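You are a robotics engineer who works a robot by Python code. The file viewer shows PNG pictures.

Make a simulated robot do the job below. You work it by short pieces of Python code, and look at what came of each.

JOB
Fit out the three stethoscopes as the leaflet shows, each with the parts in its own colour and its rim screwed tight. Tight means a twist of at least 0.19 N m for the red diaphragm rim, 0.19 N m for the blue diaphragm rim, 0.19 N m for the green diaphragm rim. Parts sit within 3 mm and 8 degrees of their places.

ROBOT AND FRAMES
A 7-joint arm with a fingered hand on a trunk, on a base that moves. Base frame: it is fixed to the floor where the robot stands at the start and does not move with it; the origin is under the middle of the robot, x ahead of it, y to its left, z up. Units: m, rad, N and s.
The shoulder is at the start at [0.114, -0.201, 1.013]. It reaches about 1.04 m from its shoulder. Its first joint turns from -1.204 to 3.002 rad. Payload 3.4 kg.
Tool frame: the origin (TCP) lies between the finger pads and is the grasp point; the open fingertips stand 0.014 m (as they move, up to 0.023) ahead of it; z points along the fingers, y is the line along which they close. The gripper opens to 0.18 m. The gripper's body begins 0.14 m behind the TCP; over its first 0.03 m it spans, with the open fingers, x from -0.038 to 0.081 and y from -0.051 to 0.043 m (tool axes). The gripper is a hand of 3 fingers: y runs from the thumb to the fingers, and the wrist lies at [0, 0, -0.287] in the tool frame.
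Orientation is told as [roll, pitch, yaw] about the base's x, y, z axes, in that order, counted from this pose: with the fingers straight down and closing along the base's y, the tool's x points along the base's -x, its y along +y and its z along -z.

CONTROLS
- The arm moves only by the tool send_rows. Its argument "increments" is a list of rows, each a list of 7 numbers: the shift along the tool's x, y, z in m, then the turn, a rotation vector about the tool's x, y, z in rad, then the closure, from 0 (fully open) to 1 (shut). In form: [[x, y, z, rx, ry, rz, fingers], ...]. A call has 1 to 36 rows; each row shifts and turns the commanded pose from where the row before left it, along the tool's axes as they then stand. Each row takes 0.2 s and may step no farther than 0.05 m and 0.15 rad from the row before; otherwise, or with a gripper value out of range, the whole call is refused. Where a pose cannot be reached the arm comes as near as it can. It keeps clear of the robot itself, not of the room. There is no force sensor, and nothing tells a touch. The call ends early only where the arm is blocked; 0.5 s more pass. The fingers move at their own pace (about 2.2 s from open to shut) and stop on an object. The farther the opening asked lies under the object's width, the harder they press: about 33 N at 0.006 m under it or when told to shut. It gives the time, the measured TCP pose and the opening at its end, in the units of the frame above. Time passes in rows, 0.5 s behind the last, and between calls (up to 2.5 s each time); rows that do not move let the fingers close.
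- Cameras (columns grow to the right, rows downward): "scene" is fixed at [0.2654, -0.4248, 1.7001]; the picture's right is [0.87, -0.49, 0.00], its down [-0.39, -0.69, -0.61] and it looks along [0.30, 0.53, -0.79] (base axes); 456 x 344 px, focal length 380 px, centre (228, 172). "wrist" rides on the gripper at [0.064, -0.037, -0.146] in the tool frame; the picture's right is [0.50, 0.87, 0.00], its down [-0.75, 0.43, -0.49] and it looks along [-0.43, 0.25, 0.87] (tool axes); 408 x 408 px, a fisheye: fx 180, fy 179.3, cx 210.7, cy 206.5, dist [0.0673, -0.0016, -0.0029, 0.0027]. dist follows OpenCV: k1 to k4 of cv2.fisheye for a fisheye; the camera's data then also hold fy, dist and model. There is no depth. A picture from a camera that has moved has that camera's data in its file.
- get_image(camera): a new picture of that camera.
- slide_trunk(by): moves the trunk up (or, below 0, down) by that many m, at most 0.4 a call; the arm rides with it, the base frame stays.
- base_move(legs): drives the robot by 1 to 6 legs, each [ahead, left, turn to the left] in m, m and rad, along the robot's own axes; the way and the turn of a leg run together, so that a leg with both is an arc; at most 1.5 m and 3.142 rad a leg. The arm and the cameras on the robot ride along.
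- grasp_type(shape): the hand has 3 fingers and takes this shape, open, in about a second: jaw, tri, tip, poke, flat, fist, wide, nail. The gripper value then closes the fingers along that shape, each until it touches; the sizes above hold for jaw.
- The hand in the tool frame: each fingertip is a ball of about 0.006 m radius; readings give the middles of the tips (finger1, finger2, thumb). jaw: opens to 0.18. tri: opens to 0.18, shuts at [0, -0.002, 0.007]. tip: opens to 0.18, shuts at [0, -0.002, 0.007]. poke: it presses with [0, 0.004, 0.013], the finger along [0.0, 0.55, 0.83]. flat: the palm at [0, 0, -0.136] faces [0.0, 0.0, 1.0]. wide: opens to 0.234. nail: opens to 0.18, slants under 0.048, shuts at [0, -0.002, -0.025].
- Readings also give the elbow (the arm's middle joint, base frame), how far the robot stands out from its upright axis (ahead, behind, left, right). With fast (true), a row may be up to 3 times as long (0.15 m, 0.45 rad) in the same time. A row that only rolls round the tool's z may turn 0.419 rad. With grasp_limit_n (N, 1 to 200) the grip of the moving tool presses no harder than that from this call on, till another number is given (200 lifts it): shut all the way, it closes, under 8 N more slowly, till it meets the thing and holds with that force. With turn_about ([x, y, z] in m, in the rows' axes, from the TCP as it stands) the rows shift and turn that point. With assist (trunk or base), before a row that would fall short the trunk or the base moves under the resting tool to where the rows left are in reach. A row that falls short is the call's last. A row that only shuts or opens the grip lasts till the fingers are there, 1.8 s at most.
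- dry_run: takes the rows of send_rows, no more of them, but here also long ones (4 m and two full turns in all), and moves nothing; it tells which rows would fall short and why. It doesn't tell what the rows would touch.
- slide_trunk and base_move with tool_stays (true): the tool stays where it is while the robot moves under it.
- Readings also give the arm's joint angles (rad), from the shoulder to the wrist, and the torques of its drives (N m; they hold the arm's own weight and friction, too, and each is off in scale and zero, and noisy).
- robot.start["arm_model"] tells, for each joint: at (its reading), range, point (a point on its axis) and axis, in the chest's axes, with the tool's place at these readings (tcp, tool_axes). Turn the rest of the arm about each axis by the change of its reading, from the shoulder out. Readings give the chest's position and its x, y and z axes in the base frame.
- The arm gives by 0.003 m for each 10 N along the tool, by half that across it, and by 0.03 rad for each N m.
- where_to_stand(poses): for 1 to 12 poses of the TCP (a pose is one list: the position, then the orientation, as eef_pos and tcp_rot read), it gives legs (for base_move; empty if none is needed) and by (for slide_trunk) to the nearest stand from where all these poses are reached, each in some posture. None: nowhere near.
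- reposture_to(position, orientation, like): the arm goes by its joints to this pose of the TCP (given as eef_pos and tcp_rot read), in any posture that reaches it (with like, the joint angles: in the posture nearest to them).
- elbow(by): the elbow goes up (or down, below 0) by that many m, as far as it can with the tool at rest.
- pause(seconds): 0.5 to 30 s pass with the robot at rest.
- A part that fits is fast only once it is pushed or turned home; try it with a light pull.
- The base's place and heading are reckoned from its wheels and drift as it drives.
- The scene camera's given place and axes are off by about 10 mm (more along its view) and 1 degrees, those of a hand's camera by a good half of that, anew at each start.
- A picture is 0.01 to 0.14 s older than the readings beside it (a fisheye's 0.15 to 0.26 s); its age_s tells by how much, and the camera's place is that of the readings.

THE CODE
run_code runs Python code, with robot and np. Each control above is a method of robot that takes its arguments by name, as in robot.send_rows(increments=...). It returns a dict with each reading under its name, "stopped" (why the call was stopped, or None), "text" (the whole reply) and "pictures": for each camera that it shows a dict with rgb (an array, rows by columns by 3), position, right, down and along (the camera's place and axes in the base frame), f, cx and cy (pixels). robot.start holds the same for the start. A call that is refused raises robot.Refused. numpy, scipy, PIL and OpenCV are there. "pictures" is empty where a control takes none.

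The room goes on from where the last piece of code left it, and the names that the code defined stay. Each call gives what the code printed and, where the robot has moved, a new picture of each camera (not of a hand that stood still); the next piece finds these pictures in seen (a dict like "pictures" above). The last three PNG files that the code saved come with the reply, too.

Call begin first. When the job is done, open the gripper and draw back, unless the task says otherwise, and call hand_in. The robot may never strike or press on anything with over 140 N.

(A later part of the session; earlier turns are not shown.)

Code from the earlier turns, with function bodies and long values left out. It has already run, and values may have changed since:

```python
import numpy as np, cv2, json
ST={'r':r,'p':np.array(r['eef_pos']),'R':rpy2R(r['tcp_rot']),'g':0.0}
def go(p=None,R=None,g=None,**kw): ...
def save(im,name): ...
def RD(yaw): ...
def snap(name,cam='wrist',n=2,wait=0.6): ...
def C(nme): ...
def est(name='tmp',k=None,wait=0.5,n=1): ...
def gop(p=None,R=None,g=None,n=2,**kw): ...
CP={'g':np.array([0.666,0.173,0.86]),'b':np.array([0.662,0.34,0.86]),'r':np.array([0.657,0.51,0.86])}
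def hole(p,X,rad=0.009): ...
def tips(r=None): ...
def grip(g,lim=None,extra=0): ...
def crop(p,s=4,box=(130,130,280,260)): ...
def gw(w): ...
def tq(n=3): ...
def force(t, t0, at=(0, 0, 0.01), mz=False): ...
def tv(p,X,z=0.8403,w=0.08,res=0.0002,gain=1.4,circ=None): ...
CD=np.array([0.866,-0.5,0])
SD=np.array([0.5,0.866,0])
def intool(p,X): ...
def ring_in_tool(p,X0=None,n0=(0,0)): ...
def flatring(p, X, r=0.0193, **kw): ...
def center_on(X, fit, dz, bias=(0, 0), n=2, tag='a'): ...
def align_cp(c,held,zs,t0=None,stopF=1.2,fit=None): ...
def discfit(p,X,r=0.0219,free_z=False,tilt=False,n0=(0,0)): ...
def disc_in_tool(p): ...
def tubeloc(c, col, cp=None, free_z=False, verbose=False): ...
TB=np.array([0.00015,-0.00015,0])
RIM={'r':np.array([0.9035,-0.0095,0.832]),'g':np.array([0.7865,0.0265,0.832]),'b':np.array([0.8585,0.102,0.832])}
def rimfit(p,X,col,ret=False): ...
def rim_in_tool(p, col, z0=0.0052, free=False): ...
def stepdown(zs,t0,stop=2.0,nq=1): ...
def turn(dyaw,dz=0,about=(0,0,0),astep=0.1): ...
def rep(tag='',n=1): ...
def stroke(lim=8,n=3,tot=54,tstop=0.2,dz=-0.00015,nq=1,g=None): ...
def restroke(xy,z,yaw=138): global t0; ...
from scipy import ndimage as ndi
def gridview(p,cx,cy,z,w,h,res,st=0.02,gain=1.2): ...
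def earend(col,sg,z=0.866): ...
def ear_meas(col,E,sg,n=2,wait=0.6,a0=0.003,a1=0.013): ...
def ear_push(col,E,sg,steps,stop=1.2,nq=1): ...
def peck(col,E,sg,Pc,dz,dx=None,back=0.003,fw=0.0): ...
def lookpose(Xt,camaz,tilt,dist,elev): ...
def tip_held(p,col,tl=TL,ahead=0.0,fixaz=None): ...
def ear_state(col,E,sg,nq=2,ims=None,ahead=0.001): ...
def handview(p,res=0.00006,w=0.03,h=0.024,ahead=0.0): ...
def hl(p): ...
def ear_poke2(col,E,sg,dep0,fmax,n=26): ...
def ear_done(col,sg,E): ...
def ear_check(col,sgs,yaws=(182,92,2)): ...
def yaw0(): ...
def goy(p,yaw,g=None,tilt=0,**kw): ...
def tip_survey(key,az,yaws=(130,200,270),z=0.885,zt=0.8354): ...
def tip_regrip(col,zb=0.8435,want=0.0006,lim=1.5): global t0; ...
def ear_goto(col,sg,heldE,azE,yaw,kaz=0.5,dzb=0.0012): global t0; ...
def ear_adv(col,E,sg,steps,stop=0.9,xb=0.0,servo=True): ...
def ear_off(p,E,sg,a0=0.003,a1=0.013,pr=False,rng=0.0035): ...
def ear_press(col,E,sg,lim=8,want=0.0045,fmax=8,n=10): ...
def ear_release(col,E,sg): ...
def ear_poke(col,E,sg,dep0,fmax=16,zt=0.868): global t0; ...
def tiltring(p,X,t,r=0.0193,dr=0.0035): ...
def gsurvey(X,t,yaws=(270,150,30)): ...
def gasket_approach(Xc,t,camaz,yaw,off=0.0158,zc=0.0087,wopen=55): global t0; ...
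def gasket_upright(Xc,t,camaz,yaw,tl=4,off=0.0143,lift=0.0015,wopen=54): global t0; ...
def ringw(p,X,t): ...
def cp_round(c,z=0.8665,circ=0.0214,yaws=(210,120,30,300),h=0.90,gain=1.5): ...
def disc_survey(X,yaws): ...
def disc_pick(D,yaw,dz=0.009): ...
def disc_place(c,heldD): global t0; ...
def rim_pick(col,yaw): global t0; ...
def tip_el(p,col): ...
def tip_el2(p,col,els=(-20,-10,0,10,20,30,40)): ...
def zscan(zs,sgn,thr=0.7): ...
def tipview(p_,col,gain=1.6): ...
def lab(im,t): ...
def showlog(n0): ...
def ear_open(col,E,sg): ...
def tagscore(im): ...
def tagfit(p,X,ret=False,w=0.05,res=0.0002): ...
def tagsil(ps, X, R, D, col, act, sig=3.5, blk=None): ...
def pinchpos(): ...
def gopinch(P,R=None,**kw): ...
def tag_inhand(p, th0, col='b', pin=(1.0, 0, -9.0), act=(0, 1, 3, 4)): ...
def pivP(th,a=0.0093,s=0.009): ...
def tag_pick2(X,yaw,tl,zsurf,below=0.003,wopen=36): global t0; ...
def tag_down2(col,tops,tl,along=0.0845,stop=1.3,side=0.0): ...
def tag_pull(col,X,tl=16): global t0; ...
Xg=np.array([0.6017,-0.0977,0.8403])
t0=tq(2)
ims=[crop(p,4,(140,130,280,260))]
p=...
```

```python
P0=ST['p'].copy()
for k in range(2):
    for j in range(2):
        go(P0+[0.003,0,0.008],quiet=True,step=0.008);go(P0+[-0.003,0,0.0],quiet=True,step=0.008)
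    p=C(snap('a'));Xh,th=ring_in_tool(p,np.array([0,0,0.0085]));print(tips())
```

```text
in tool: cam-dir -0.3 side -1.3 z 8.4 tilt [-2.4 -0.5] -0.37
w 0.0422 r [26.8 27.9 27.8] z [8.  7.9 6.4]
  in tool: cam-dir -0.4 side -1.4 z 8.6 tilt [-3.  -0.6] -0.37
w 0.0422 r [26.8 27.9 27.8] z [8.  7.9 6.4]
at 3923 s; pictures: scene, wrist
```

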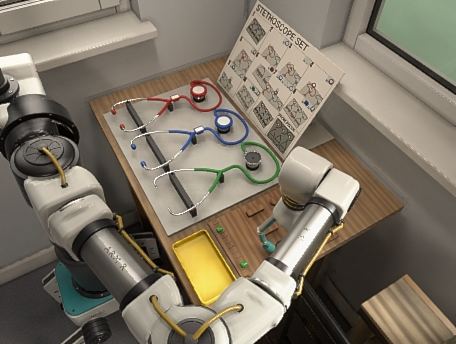

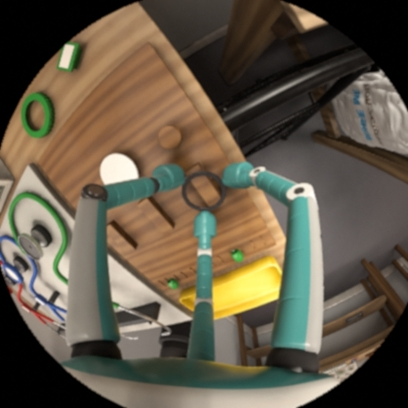

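```python
go([*ST['p'][:2],0.866],quiet=True,step=0.006)
go([0.596,0.034,0.866],quiet=True,step=0.012);p=C(snap('a'));Xh,th=ring_in_tool(p,np.array([0,0,0.0085]));print(tips())
assert Xh[2]<0.0105
go([0.62,0.08,0.897],quiet=True,step=0.01);go([*CP['g'][:2],0.897],quiet=True,step=0.012)
gop([*CP['g'][:2],0.892],RD(120),step=0.005)
p=C(snap('a',n=3));Xh,th=ring_in_tool(p,np.array([0,0,0.0085]));print(tips(),hole(p,CP['g']),tubeloc(p,'g',verbose=True)-TB)
heldG=CD*(-0.0004)+SD*(-0.0013)+np.array([0,0,0.0085]);t0=tq(2)
p,hit=align_cp('g',heldG,[0.888,0.885,0.8835,0.8825],t0,stopF=0.8)
save(crop(p,5,(140,130,280,260)),'a.png')
```

```text
in tool: cam-dir 0.1 side -1.4 z 7.7 tilt [-2.7  0.5] -0.43
w 0.0421 r [26.8 27.9 27.8] z [8.  7.9 6.4]
gop [0.6684 0.1729 0.892 ] [array([-1. , -1.5, -1.4]), array([-0.1,  1.2,  0.5])] [ 0.09 -0.13  0.37] q [ 1.65  0.75 -1.49  1.74 -1.58  1.64  0.46]
  in tool: cam-dir 0.7 side -1.3 z 7.1 tilt [-0.6  1.7] -0.95
   tubeloc n 56 rms 0.28
w 0.0421 r [26.8 27.9 27.8] z [8.  7.9 6.4] [0.6679 0.1725 0.8645] [0.6677 0.1726 0.8645]
  z 0.8880 meas 0.8877 off mm [-0.4 -2.4] F [ 0.1 -0.  -0. ]
  z 0.8850 meas 0.8856 off mm [-0.3 -0.5] F [ 0.  -0.  -0.2]
  z 0.8835 meas 0.8843 off mm [0.3 0.2] F [ 0.  -0.   0.1]
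  z 0.8825 meas 0.8841 off mm [-0.1  0.8] F [ 0.1 -0.  -0.1]
at 3942 s; pictures: scene, wrist, a.png
```

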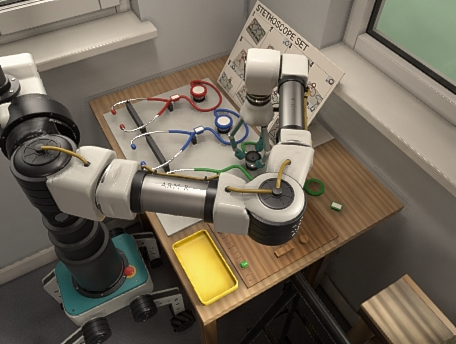

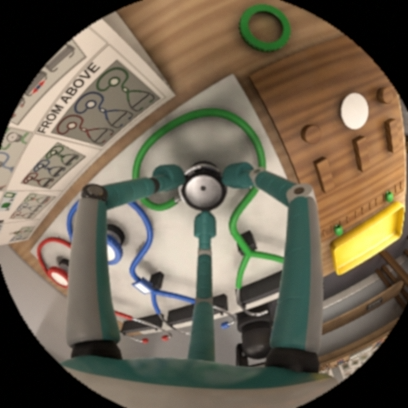

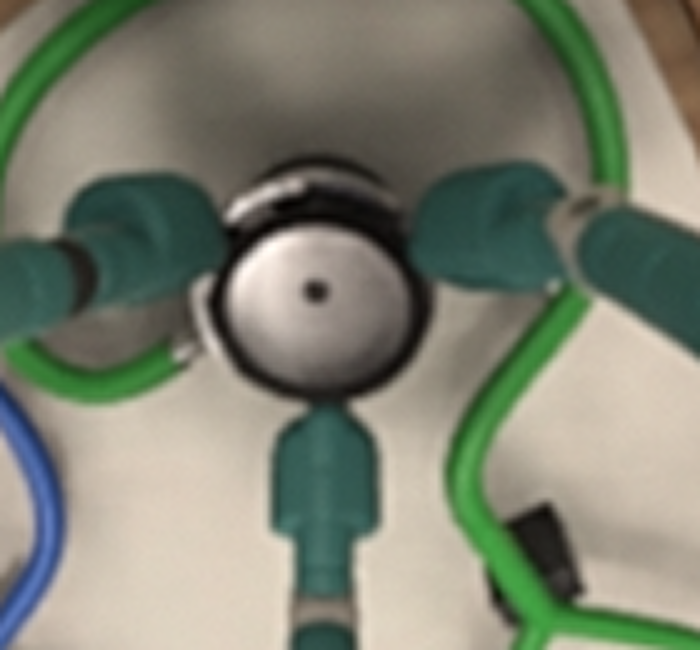

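```python
p,hit=align_cp('g',heldG,[0.8815,0.8808,0.880,0.8793,0.8786],t0,stopF=0.8)
p=C(snap('a',n=2));d=hole(p,CP['g'])-(p['P']+p['R']@heldG);d2=tubeloc(p,'g')-TB-(p['P']+p['R']@heldG);print(hit,p['P'],np.round(d*1000,1),np.round(d2*1000,1),tips());ring_in_tool(p,np.array([0,0,0.0085]))
save(crop(p,5,(140,130,280,260)),'a.png')
```

```text
z 0.8815 meas 0.8823 off mm [ 0.5 -0.3] F [-0.1 -0.2  0.8]
  z 0.8808 meas 0.8818 off mm [-0.5  0.5] F [-0.1  0.   0.8]
  z 0.8800 meas 0.8815 off mm [-0.1 -0.2] F [ 0.1 -0.7  1.1]
True [0.6672 0.1722 0.8815] [-0.1 -0.3 -8.5] [-0.  -0.3 -8.5] w 0.0421 r [26.8 27.9 27.8] z [8.  7.9 6.4]
  in tool: cam-dir 2.2 side -0.9 z 5.1 tilt [-3.1  0.7] -0.9
at 3946 s; pictures: scene, wrist, a.png
```

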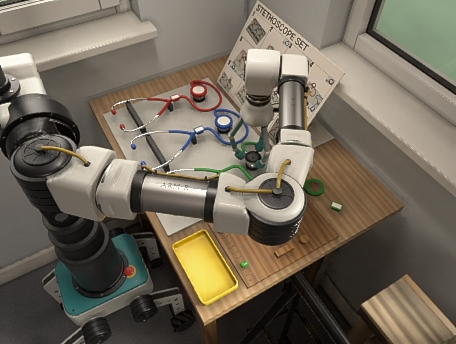

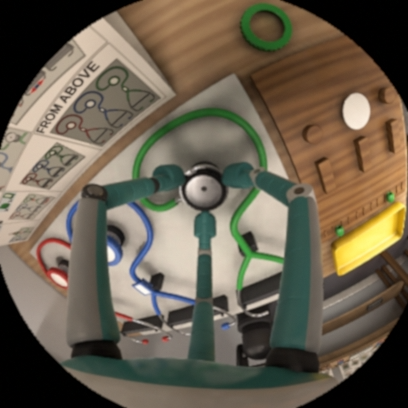

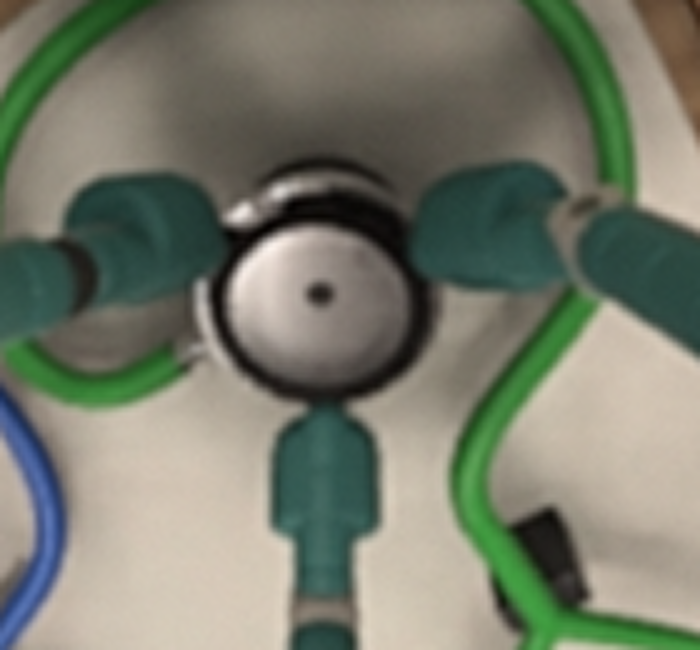

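```python
grip(gw(54),1);robot.pause(seconds=0.5)
go([*ST['p'][:2],0.90],quiet=True,step=0.005)
cs=cp_round('g',circ=0.0172)
```

```text
at 3972 s; pictures: scene, wrist, a.png
```

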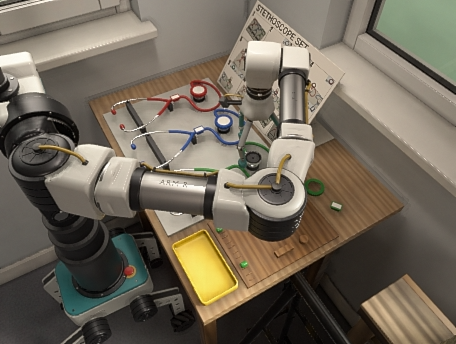

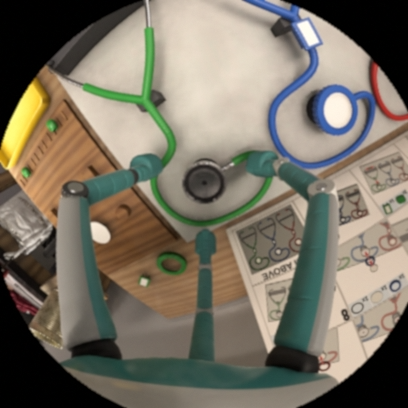

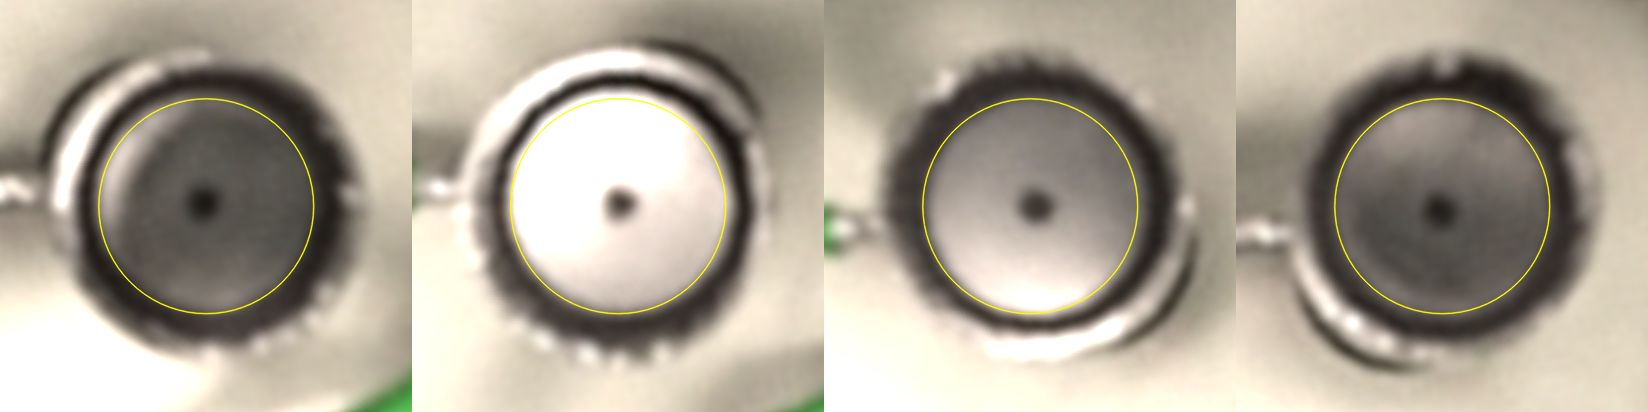

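```python
go([*ST['p'][:2],0.91],quiet=True);goy([0.655,-0.02,0.90],210,quiet=True);est(k=0.9)
D=disc_survey(np.array([0.6587,-0.031,0.8405]),(210,30,120));print(D)
D[2]=0.8405
Xh=disc_pick(D,120)
```

```text
[ 0.659  -0.0307  0.8405]
[ 0.6582 -0.03    0.8405]
[ 0.6582 -0.0297  0.8405]
[ 0.6586 -0.0302  0.841 ]
gop [ 0.6586 -0.0302  0.8615] [array([-1.9,  0.6, -0.7]), array([-0.3, -0.5,  0.4])] [ 0.16 -0.09  0.19] q [ 1.59  1.17 -1.5   1.73 -1.61  1.57  0.02]
  rel TCP mm [ -0.4   0.1 -21.4] z err 0.4
  rel TCP mm [ -0.8  -0.  -12.7] z err -0.3
  rel TCP mm [-0.5 -0.2 -9.1] z err 0.1
disc in tool [0.3 0.1 9.7]
  disc in tool: cam-dir 0.3 side 0.1 z 9.8 tilt [ 0.2 -1.9] -73.2
w 0.0419 r [27.5 26.7 27.9] z [8.3 9.6 6.9]
  disc in tool: cam-dir 0.2 side -0.7 z 9.7 tilt [-0.4 -1.6] -69.4
w 0.0420 r [27.5 28.3 27.9] z [8.3 7.4 6.9]
  disc in tool: cam-dir -0.6 side -0.7 z 12.5 tilt [-0.5 -1.7] -65.8
at 4004 s; pictures: scene, wrist, a.png
```

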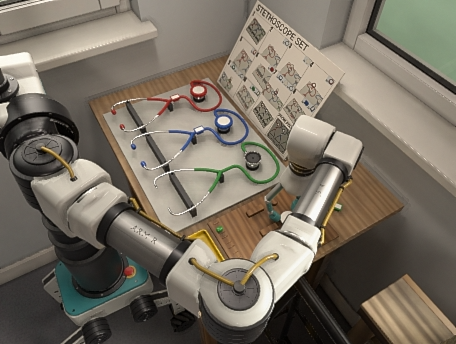

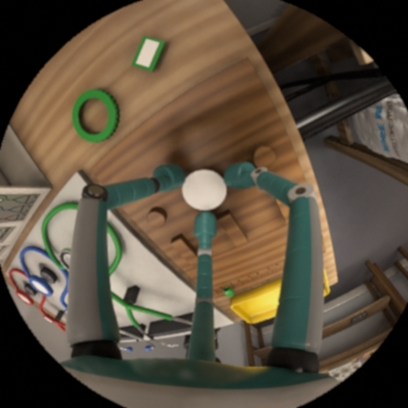

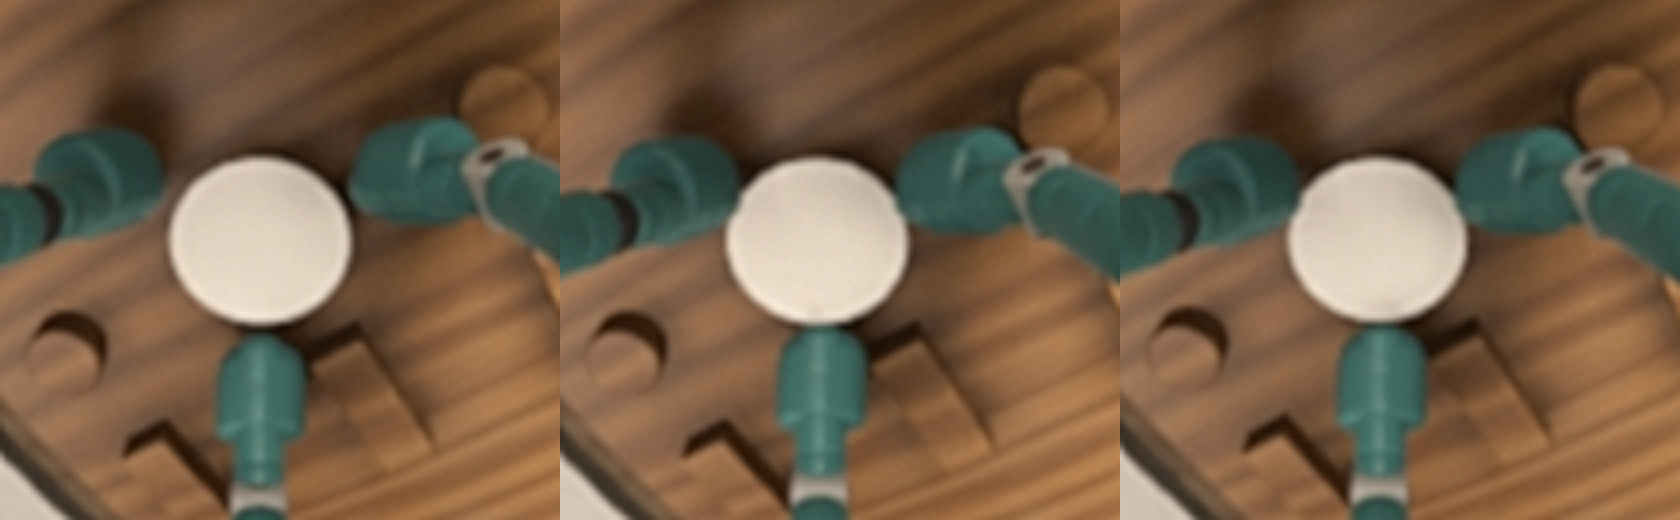

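```python
def discpx(p):
    g=p['rgbf'].min(2)[160:220,175:235];m=g>0.5*(np.percentile(g,90)+np.percentile(g,20));lab,_=ndi.label(m);m=lab==lab[30,30];v,u=np.nonzero(m);return np.round([u.mean()+175,v.mean()+160,np.sqrt(m.sum()/np.pi)],2)
p=C(snap('a',n=3));disc_in_tool(p);print(discpx(p),p['P'])
go(ST['p']+[0,0,0.003],quiet=True,step=0.001);p=C(snap('a',n=3));disc_in_tool(p);print(discpx(p),p['P'],tips())
P0=ST['p'].copy()
for j in range(3):
    go(P0+[0.002,0,0.005],quiet=True,step=0.006);go(P0+[-0.001,0,-0.001],quiet=True,step=0.006)
p=C(snap('a',n=3));disc_in_tool(p);print(discpx(p),p['P'],tips())
```

```text
disc in tool: cam-dir -0.6 side -0.8 z 12.4 tilt [-0.6 -1.7] -68.4
[203.68 189.67  21.2 ] [ 0.6582 -0.0308  0.8539]
  disc in tool: cam-dir -1.5 side -0.6 z 15.7 tilt [-0.7 -2.2] -67.4
[203.91 189.14  20.79] [ 0.6588 -0.0306  0.856 ] w 0.0420 r [27.5 28.3 27.9] z [8.3 7.4 6.9]
  disc in tool: cam-dir 0.1 side -0.9 z 14.0 tilt [-0.7 -1.6] -64.5
[203.59 188.44  21.06] [ 0.6568 -0.0302  0.8539] w 0.0420 r [27.5 28.3 27.9] z [8.3 7.4 6.9]
at 4011 s; pictures: scene, wrist
```

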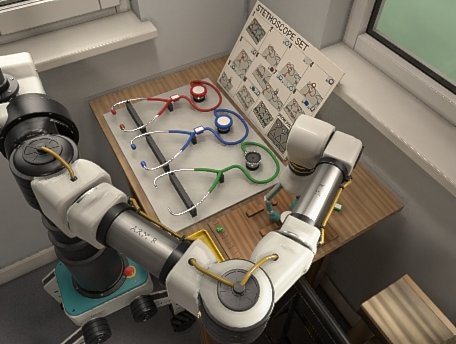

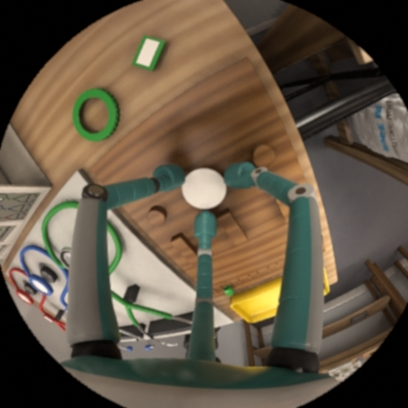

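```python
grip(gw(51.5),1);go(ST['p']+[0,0,0.008],quiet=True,step=0.003)
p=C(snap('a'));D1=discfit(p,D,0.0221);print(D1);D[:2]=D1[:2]
p=center_on(D,lambda p:discfit(p,D,0.0221),0.0083)
p=C(snap('a'));print('disc in tool',intool(p,discfit(p,D,0.0221)));Xh,_=disc_in_tool(p);ims=[crop(p,4,(140,130,280,260))]
if Xh[2]>0.0089: go(ST['p']+[0,0,0.0085-Xh[2]],quiet=True);p=C(snap('a'));Xh,_=disc_in_tool(p)
grip(gw(41),1);print(tips());p=C(snap('a'));Xh,th=disc_in_tool(p);print(discpx(p));ims.append(crop(p,4,(140,130,280,260)))
for i in range(2):
    go(ST['p']+[0,0,0.003],quiet=True,step=0.001);print(tips());p=C(snap('a'));Xh,th=disc_in_tool(p);print(discpx(p))
    if Xh[2]>0.0112: break
ims.append(crop(p,4,(140,130,280,260)));save(np.hstack(ims),'a.png')
```

```text
[ 0.6574 -0.0298  0.8405]
gop [ 0.6574 -0.0298  0.8608] [array([0.4, 0.4, 0.7]), array([ 0.5, -0.5,  0.3])] [ 0.19 -0.08 -0.27] q [ 1.58  1.17 -1.49  1.73 -1.61  1.58  0.03]
  rel TCP mm [  1.2   0.9 -20.1] z err -0.2
  rel TCP mm [  0.1  -0.6 -11.1] z err -1.2
  rel TCP mm [-0.7  0.2 -7.7] z err -0.6
disc in tool [-0.5 -0.3  8.5]
  disc in tool: cam-dir 0.2 side -0.3 z 6.9 tilt [ 0.4 -0.8] -74.4
w 0.0409 r [28.1 25.8 27.9] z [7.6 8.5 8.6]
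  disc in tool: cam-dir 0.9 side -1.1 z 8.2 tilt [-0.6 -2.6] -68.3
[203.26 190.13  21.8 ]
w 0.0421 r [26.9 25.5 27.5] z [6.6 7.7 7.5]
  disc in tool: cam-dir 0.9 side -1.0 z 8.3 tilt [-0.7 -2.9] -72.2
[203.32 190.16  21.83]
w 0.0418 r [26.9 26.1 27.5] z [6.6 6.7 7.5]
  disc in tool: cam-dir 0.8 side -1.1 z 8.3 tilt [-0.8 -1.7] -69.1
[203.27 190.12  21.78]
at 4026 s; pictures: scene, wrist, a.png
```

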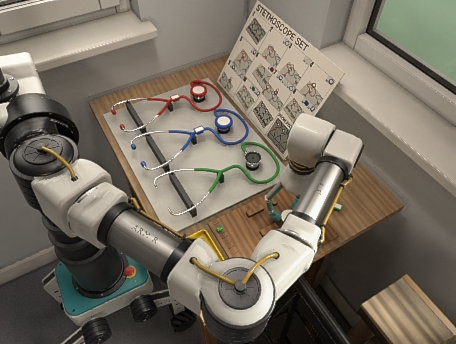

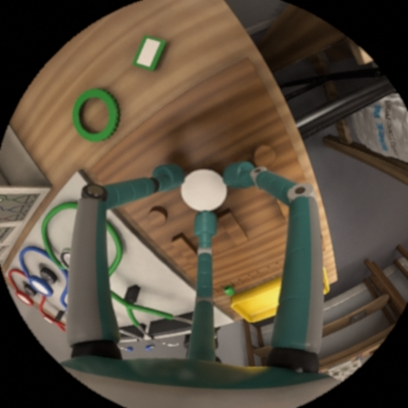

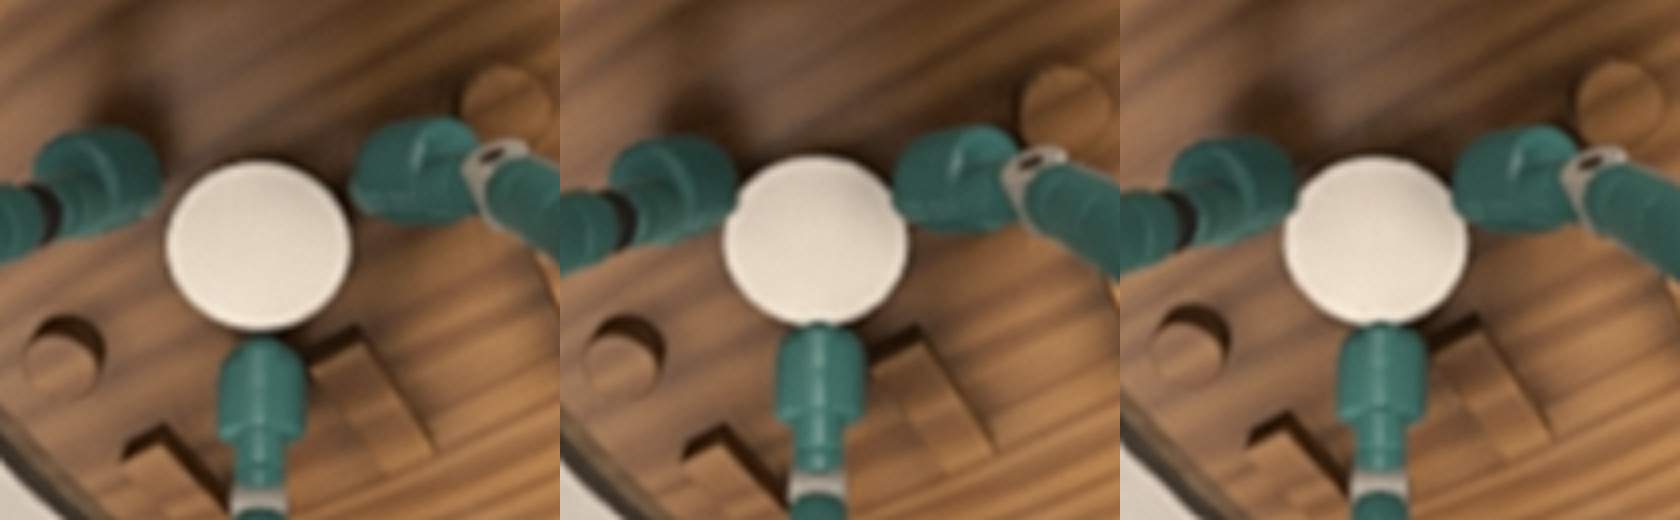

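```python
P0=ST['p'].copy()
for j in range(3):
    go(P0+[0.002,0,0.006],quiet=True,step=0.006);go(P0+[-0.001,0,-0.001],quiet=True,step=0.006)
p=C(snap('a',n=3));Xh,th=disc_in_tool(p);print(discpx(p),tips())
assert Xh[2]<0.0095
heldD=Xh.copy()
d=disc_place('g',heldD)
```

```text
disc in tool: cam-dir 1.1 side -1.1 z 8.2 tilt [-0.3 -1.4] -66.7
[203.21 190.01  21.76] w 0.0417 r [26.9 25.5 27.5] z [6.6 6.9 7.5]
w 0.0422 r [26.9 25.5 27.5] z [6.6 6.9 7.5]
gop [0.6684 0.1729 0.892 ] [array([-1.2,  0. , -1.3]), array([ 0.5, -1.5,  1.4])] [-0.45 -0.13 -0.28] q [ 1.64  0.74 -1.49  1.73 -1.58  1.63  0.45]
  disc in tool: cam-dir 0.9 side -1.1 z 9.1 tilt [ 3.6 -1.1] -33.2
  z 0.8880 meas 0.8870 off mm [-2.9 -2.4] F [ 0.1 -0.   0.3]
  z 0.8850 meas 0.8853 off mm [-0.5 -0.6] F [0.  0.  0.1]
  z 0.8835 meas 0.8826 off mm [-0.8  0.6] F [0.  0.  0.1]
  z 0.8825 meas 0.8818 off mm [-0.1  0.2] F [-0.  0.  1.]
True [-0.1  0.2 -9.1] w 0.0417 r [26.9 25.4 27.5] z [6.6 8.4 7.5]
  disc in tool: cam-dir 2.6 side -1.4 z 3.8 tilt [7.4 4.3] -31.6
at 4049 s; pictures: scene, wrist, a.png
```

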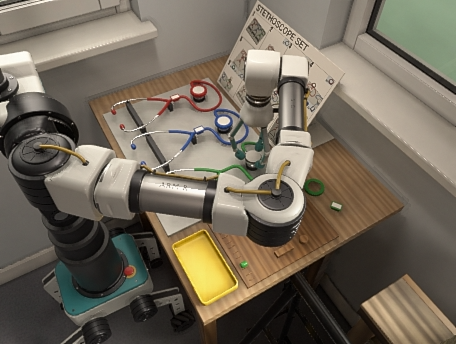

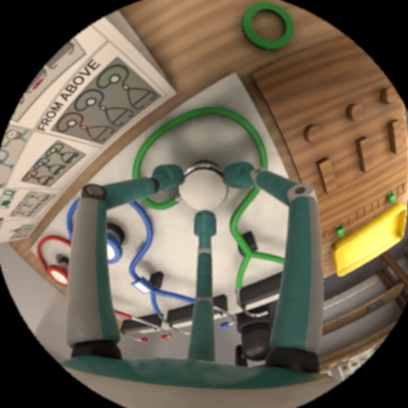

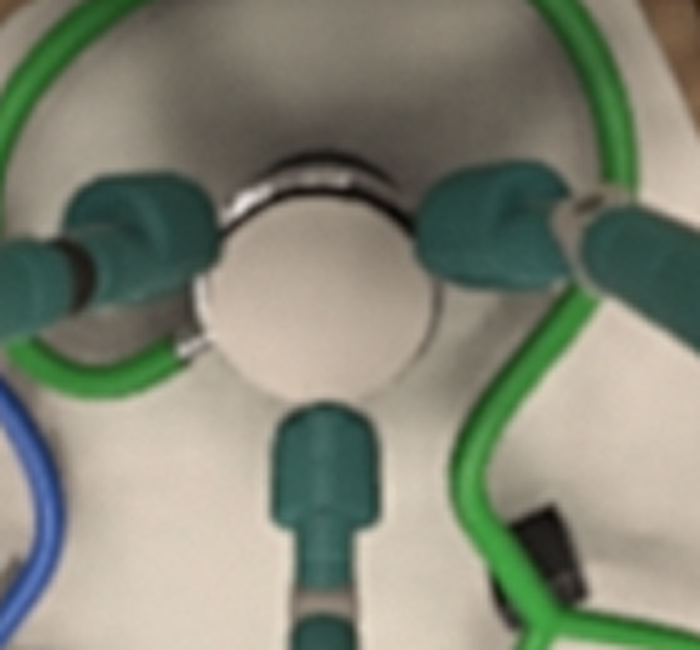

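```python
grip(gw(54),1);robot.pause(seconds=0.5)
go([*ST['p'][:2],0.90],quiet=True,step=0.005)
cs=cp_round('g',z=0.868,circ=0.0221,gain=1.15)
```

```text
at 4075 s; pictures: scene, wrist, a.png
```

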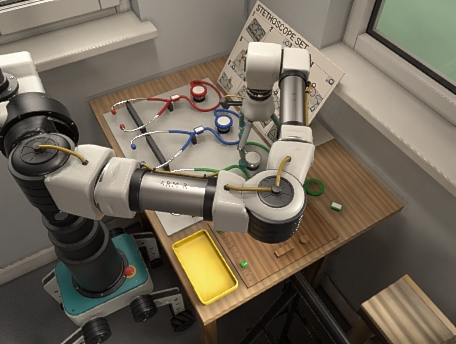

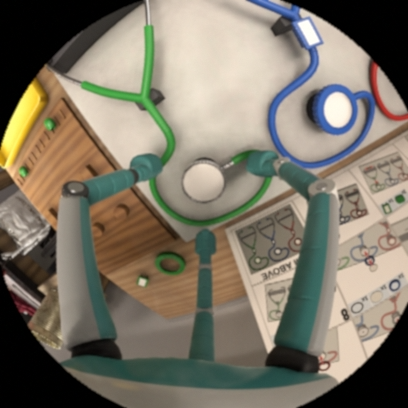

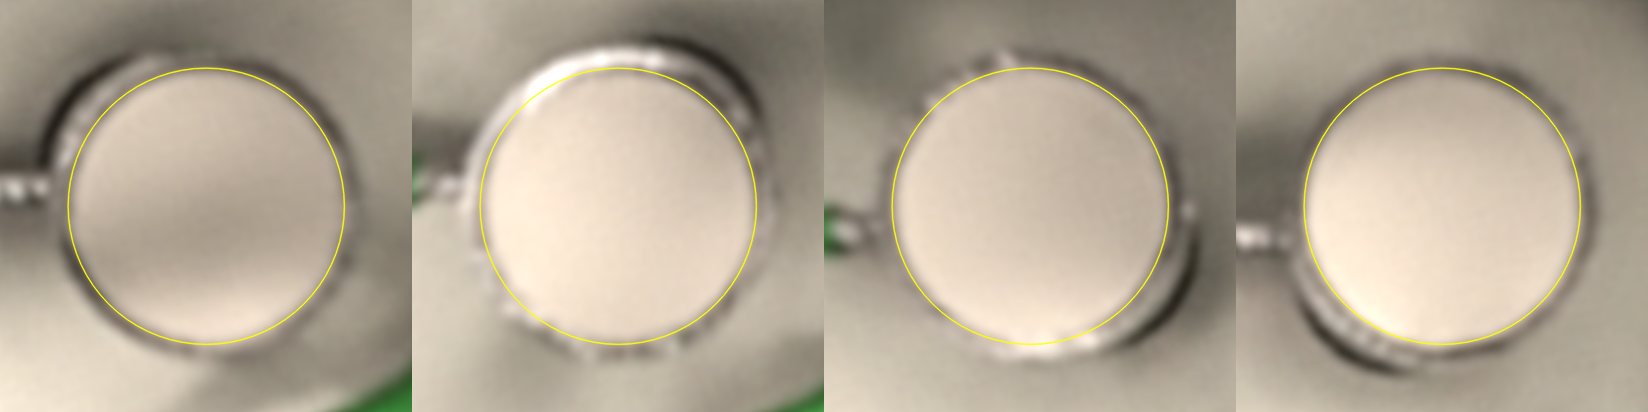

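```python
go([*ST['p'][:2],0.915],quiet=True);goy([0.70,0.04,0.915],90,quiet=True);goy([0.785,0.028,0.89],90,quiet=True);est(k=0.9)
p=C(snap('a'));X,n_,rm=rimfit(p,RIM['g'],'g',True);print(X,n_,rm);RIM['g']=X
save(gridview(p,0.785,0.0,0.829,0.18,0.14,0.00025,st=0.02,gain=1.2),'a.png')
```

```text
[0.7852 0.0281 0.8291] 144 0.44361783988033127
at 4085 s; pictures: scene, wrist, a.png
```

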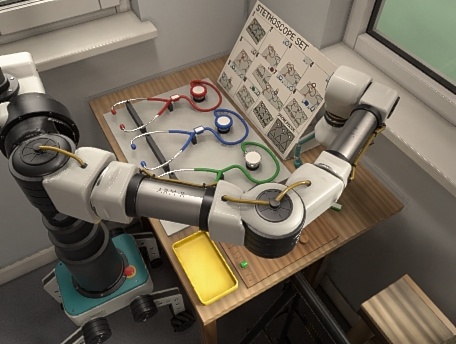

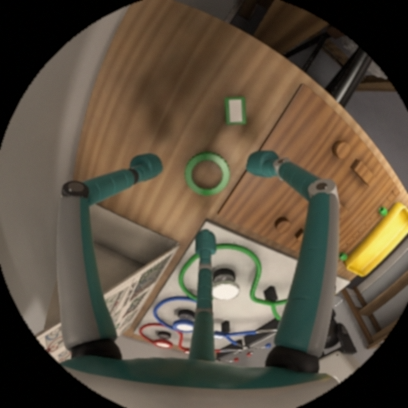

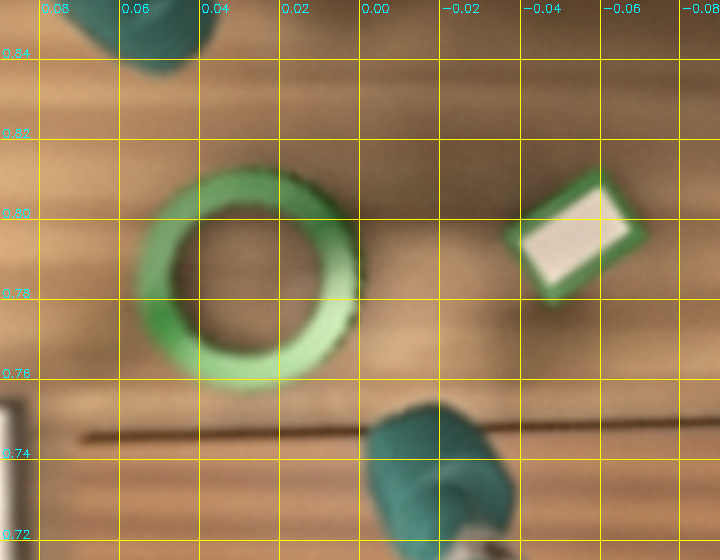

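```python
Xt=rim_pick('g',90)
```

```text
gop [0.7852 0.0281 0.8496] [array([ 1.8,  1.8, -0.3]), array([-0.6, -1.4,  0.4])] [-0.06 -0.09  0.01] q [ 1.59  0.81 -1.51  1.29 -1.63  1.56  0.47]
  rel TCP mm [  0.6  -1.  -20.6] z err 0.1
  rel TCP mm [  0.1  -0.5 -12.9] z err 0.4
  rel TCP mm [ 0.7 -0.5 -7.8] z err -0.7
  touch at cmd z 0.8346 F [-0.5  0.5  3.1]
[0.7854 0.0276 0.8347] [-0.4  0.4 -5.6]
w 0.0522 r [33.1 32.4 31.5] z [7.5 7.2 7. ] [ 0.1 -0.4  1. ]
  rim in tool: cam-dir 1.1 side 0.8 z 4.6 n 124 rms 0.25
w 0.0520 r [33.1 33.6 31.5] z [7.5 6.4 7. ]
  rim in tool: cam-dir 0.8 side 0.6 z 5.3 n 124 rms 0.40
w 0.0520 r [33.1 33.6 31.5] z [7.5 6.4 7. ]
  rim in tool: cam-dir 0.8 side 0.7 z 5.1 n 124 rms 0.40
  rim in tool: cam-dir 0.6 side 1.1 z 5.5 n 124 rms 0.43
w 0.0521 r [34.  32.7 31.5] z [7.5 6.9 7. ]
at 4118 s; pictures: scene, wrist, a.png
```

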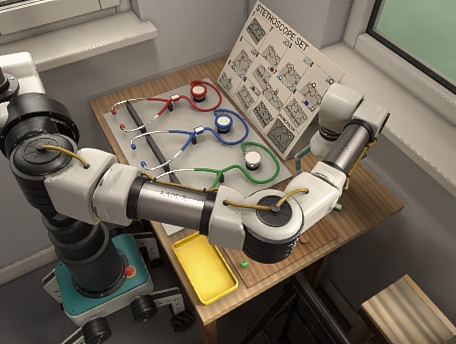

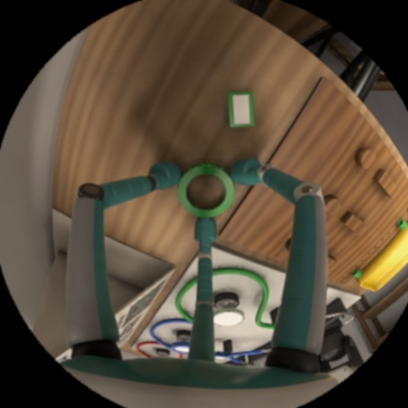

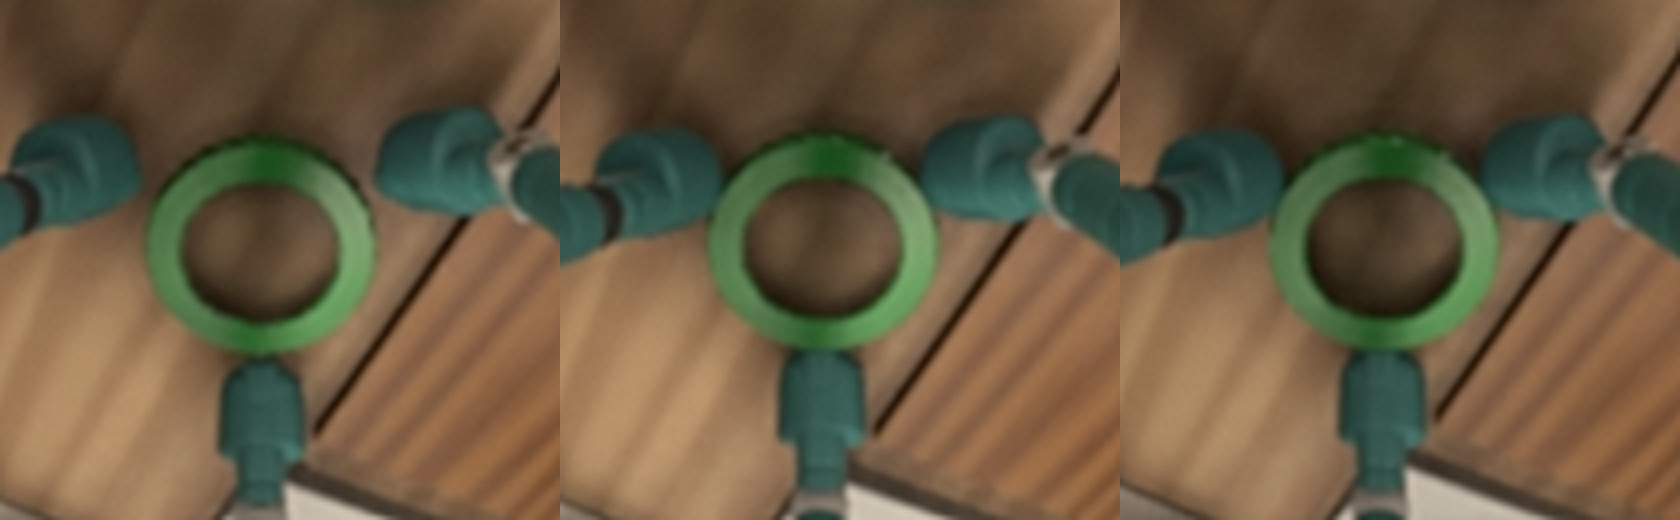

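```python
P0=ST['p'].copy()
for k in range(2):
    for j in range(2):
        go(P0+[0.012,0.01,0.003],quiet=True,step=0.012);go(P0+[0,-0.005,0],quiet=True,step=0.012)
    p=C(snap('a'));Xt=rim_in_tool(p,'g',free=True);print(tips())
```

```text
rim in tool: cam-dir 0.2 side 0.9 z 5.7 n 124 rms 0.37
w 0.0532 r [33.8 32.7 31.5] z [7.6 7.5 7. ]
  rim in tool: cam-dir 0.8 side 1.2 z 5.0 n 124 rms 0.41
w 0.0538 r [34.5 32.3 31.5] z [7.3 7.  7. ]
at 4126 s; pictures: scene, wrist
```

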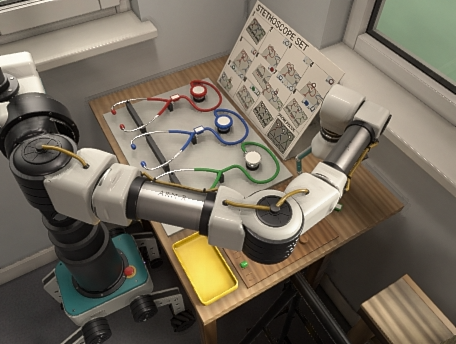

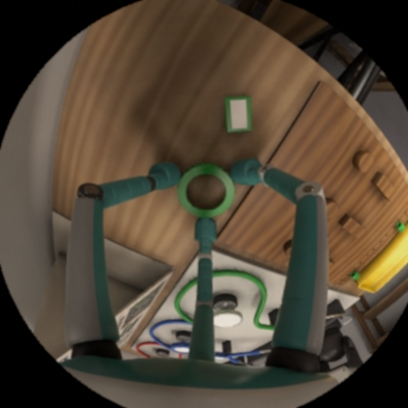

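```python
go([*ST['p'][:2],0.865],quiet=True,step=0.005)
goy([0.71,0.04,0.897],110,step=0.012,astep=0.06,quiet=True)
p=C(snap('a'));Xt=rim_in_tool(p,'g',free=True);Xt0=rim_in_tool(p,'g');print(tips())
goy([*CP['g'][:2],0.899],136,step=0.012,astep=0.06,quiet=True)
gop([*CP['g'][:2],0.895],n=2,step=0.005)
p=C(snap('a'));Xt=rim_in_tool(p,'g');print(tips())
heldB=np.r_[0.5*(Xt0[:2]+Xt[:2]),0.012];print(heldB)
t0=tq(3)
p,hit=align_cp('g',heldB,[0.892,0.888,0.885,0.883,0.8815],t0,fit=lambda p:tubeloc(p,'g')-TB)
print(tips());Xt=rim_in_tool(p,'g')
save(crop(p,5,(140,130,280,260)),'a.png')
```

```text
rim in tool: cam-dir 1.6 side 1.1 z 1.9 n 115 rms 0.66
  rim in tool: cam-dir 0.4 side 0.8 z 5.2 n 117 rms 1.26
w 0.0533 r [33.5 32.3 31.5] z [6.3 7.  7. ]
gop [0.6684 0.1729 0.895 ] [array([-0.9,  2.7,  0.8]), array([ 0.6, -0.3, -0.1])] [ 0.07 -0.36  0.22] q [ 1.65  0.74 -1.5   1.72 -1.57  1.64  0.18]
  rim in tool: cam-dir 0.4 side 1.3 z 5.2 n 114 rms 1.26
w 0.0533 r [33.5 32.3 31.5] z [6.3 7.  7. ]
[0.0009 0.0007 0.012 ]
  z 0.8920 meas 0.8917 off mm [-1.1  1.5] F [-0.   0.2 -0. ]
  z 0.8880 meas 0.8865 off mm [ 0.1 -0.4] F [-0.1  0.1 -0.2]
  z 0.8850 meas 0.8843 off mm [0.7 0.2] F [ 0.1  0.  -0. ]
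  z 0.8830 meas 0.8828 off mm [ 0.8 -0.2] F [ 0.8 -0.1  0.3]
  z 0.8815 meas 0.8816 off mm [-0.4  0.2] F [ 0. -0.  0.]
w 0.0521 r [33.5 33.1 31.5] z [6.3 6.6 7. ]
  rim in tool: cam-dir 1.1 side 0.7 z 5.2 n 122 rms 1.03
at 4146 s; pictures: scene, wrist, a.png
```

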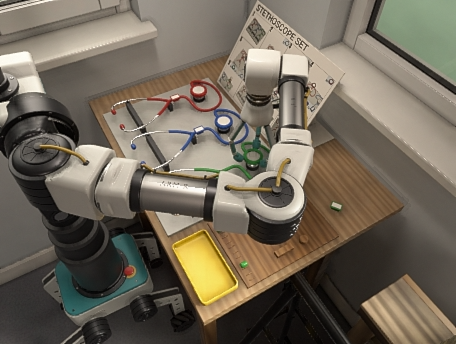

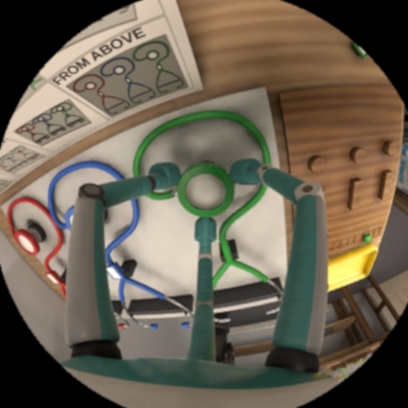

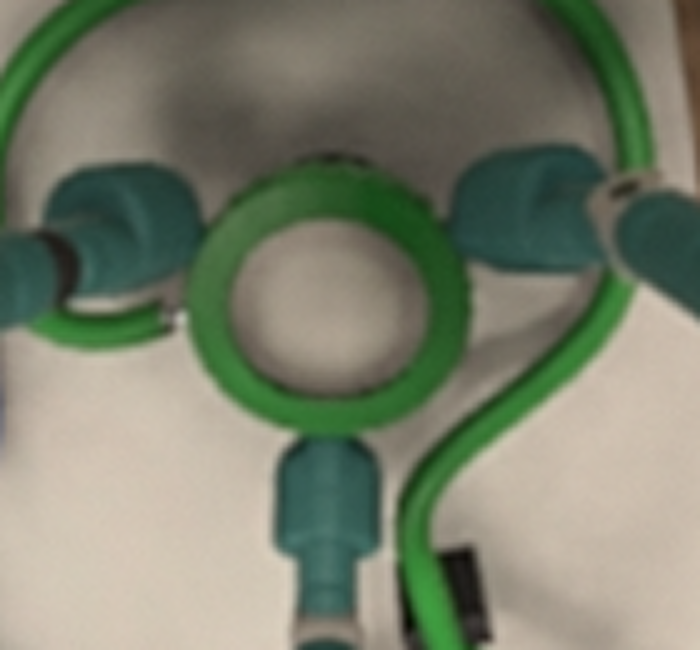

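```python
p,hit=align_cp('g',heldB,[0.880],t0,fit=lambda p:tubeloc(p,'g')-TB)
if not hit: hit=stepdown(np.arange(0.8795,0.8735,-0.0005),t0,stop=2.0)
print(tips());p=C(snap('a'));Xt=rim_in_tool(p,'g',free=True);print(p['P'], np.round(1000*(tubeloc(p,'g')-TB-p['P']-p['R']@heldB),1))
save(crop(p,5,(140,130,280,260)),'a.png')
```

```text
z 0.8800 meas 0.8797 off mm [-0.2 -0.5] F [ 0.  -0.4  0.1]
  z 0.8795 meas 0.8788 F [ 0.1 -0.2  0.7] t7 -0.03
  z 0.8790 meas 0.8786 F [ 0.2  0.1 -0. ] t7 -0.00
  z 0.8785 meas 0.8782 F [ 2.   0.5 -0. ] t7 -0.01
  z 0.8780 meas 0.8780 F [0.8 1.1 0.3] t7 -0.03
  z 0.8775 meas 0.8780 F [0.7 1.3 0.3] t7 -0.02
  z 0.8770 meas 0.8780 F [0.7 1.4 0.3] t7 -0.00
  z 0.8765 meas 0.8776 F [0.4 1.5 2.6] t7 -0.01
w 0.0523 r [33.5 32.4 31.6] z [6.3 7.4 8.1]
  rim in tool: cam-dir 1.8 side 0.4 z 3.0 n 123 rms 1.25
[0.6678 0.1726 0.8775] [-0.2  0.7 -1. ]
at 4154 s; pictures: scene, wrist, a.png
```

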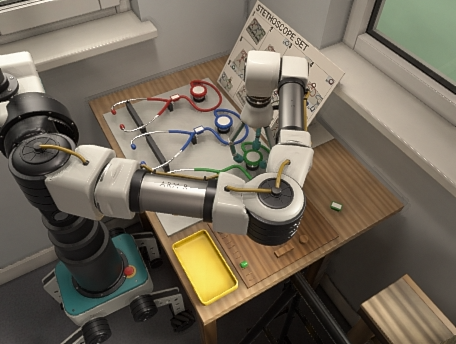

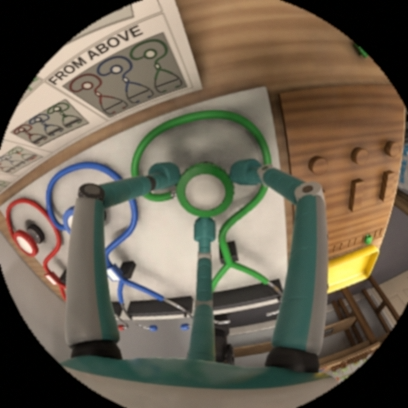

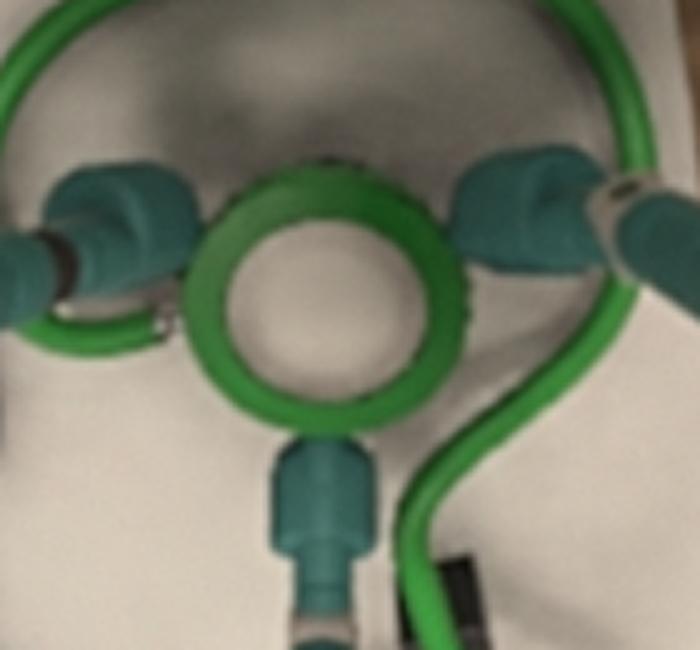

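```python
go(ST['p']+[0.0001,0.0004,0],quiet=True);rep('eased',2)
for i in range(4):
    turn(-13,-0.0001);F,t7=rep('turn')
    if abs(t7)>0.1: break
xy=np.array([0.6682,0.1731])
restroke(xy,0.8752)
p=C(snap('a'));Xt=rim_in_tool(p,'g',z0=0.003);Xt2=rim_in_tool(p,'g',free=True);print(p['P'], np.round(1000*(tubeloc(p,'g')-TB-p['P']),1), np.round(1000*p['R']@Xt,1))
save(crop(p,5,(140,130,280,260)),'a.png')
stroke(8,tstop=0.12);nst=2
```

```text
eased yaw 136.0 lag -0.21 z cmd 0.8765 meas 0.8768 F [0.8 0.  2.9] t7 -0.003 w 52.4
  turn yaw 123.0 lag 0.01 z cmd 0.8764 meas 0.8765 F [0.8 1.5 2.3] t7 0.007 w 54.4
  turn yaw 110.0 lag -0.05 z cmd 0.8763 meas 0.8774 F [0.8 0.9 2.7] t7 0.027 w 52.6
  turn yaw 97.0 lag 0.00 z cmd 0.8762 meas 0.8774 F [ 1.  -0.7  3.5] t7 0.057 w 52.4
  turn yaw 84.0 lag -0.18 z cmd 0.8761 meas 0.8773 F [ 1.9 -1.1  3.8] t7 0.017 w 52.3
  rim in tool: cam-dir 0.5 side -0.5 z 3.0 n 129 rms 1.27
  rim in tool: cam-dir 0.8 side -0.1 z 2.2 n 130 rms 1.17
[0.6682 0.1721 0.8756] [ -0.3   0.1 -11.1] [ 0.5  0.4 -3. ]
  grip yaw 138.0 lag -0.03 z cmd 0.8752 meas 0.8762 F [ 0.6  0.7 -1. ] t7 0.005 w 53.8
  turn yaw 120.0 lag 0.03 z cmd 0.8752 meas 0.8750 F [-0.7 -0.4  0.8] t7 -0.015 w 53.4
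  turn yaw 102.0 lag 0.10 z cmd 0.8751 meas 0.8752 F [ 0.8 -1.4  0.1] t7 -0.045 w 53.1
  turn yaw 84.0 lag 0.22 z cmd 0.8751 meas 0.8750 F [ 0.8 -2.5  1.2] t7 0.055 w 53.2
at 4175 s; pictures: scene, wrist, a.png
```

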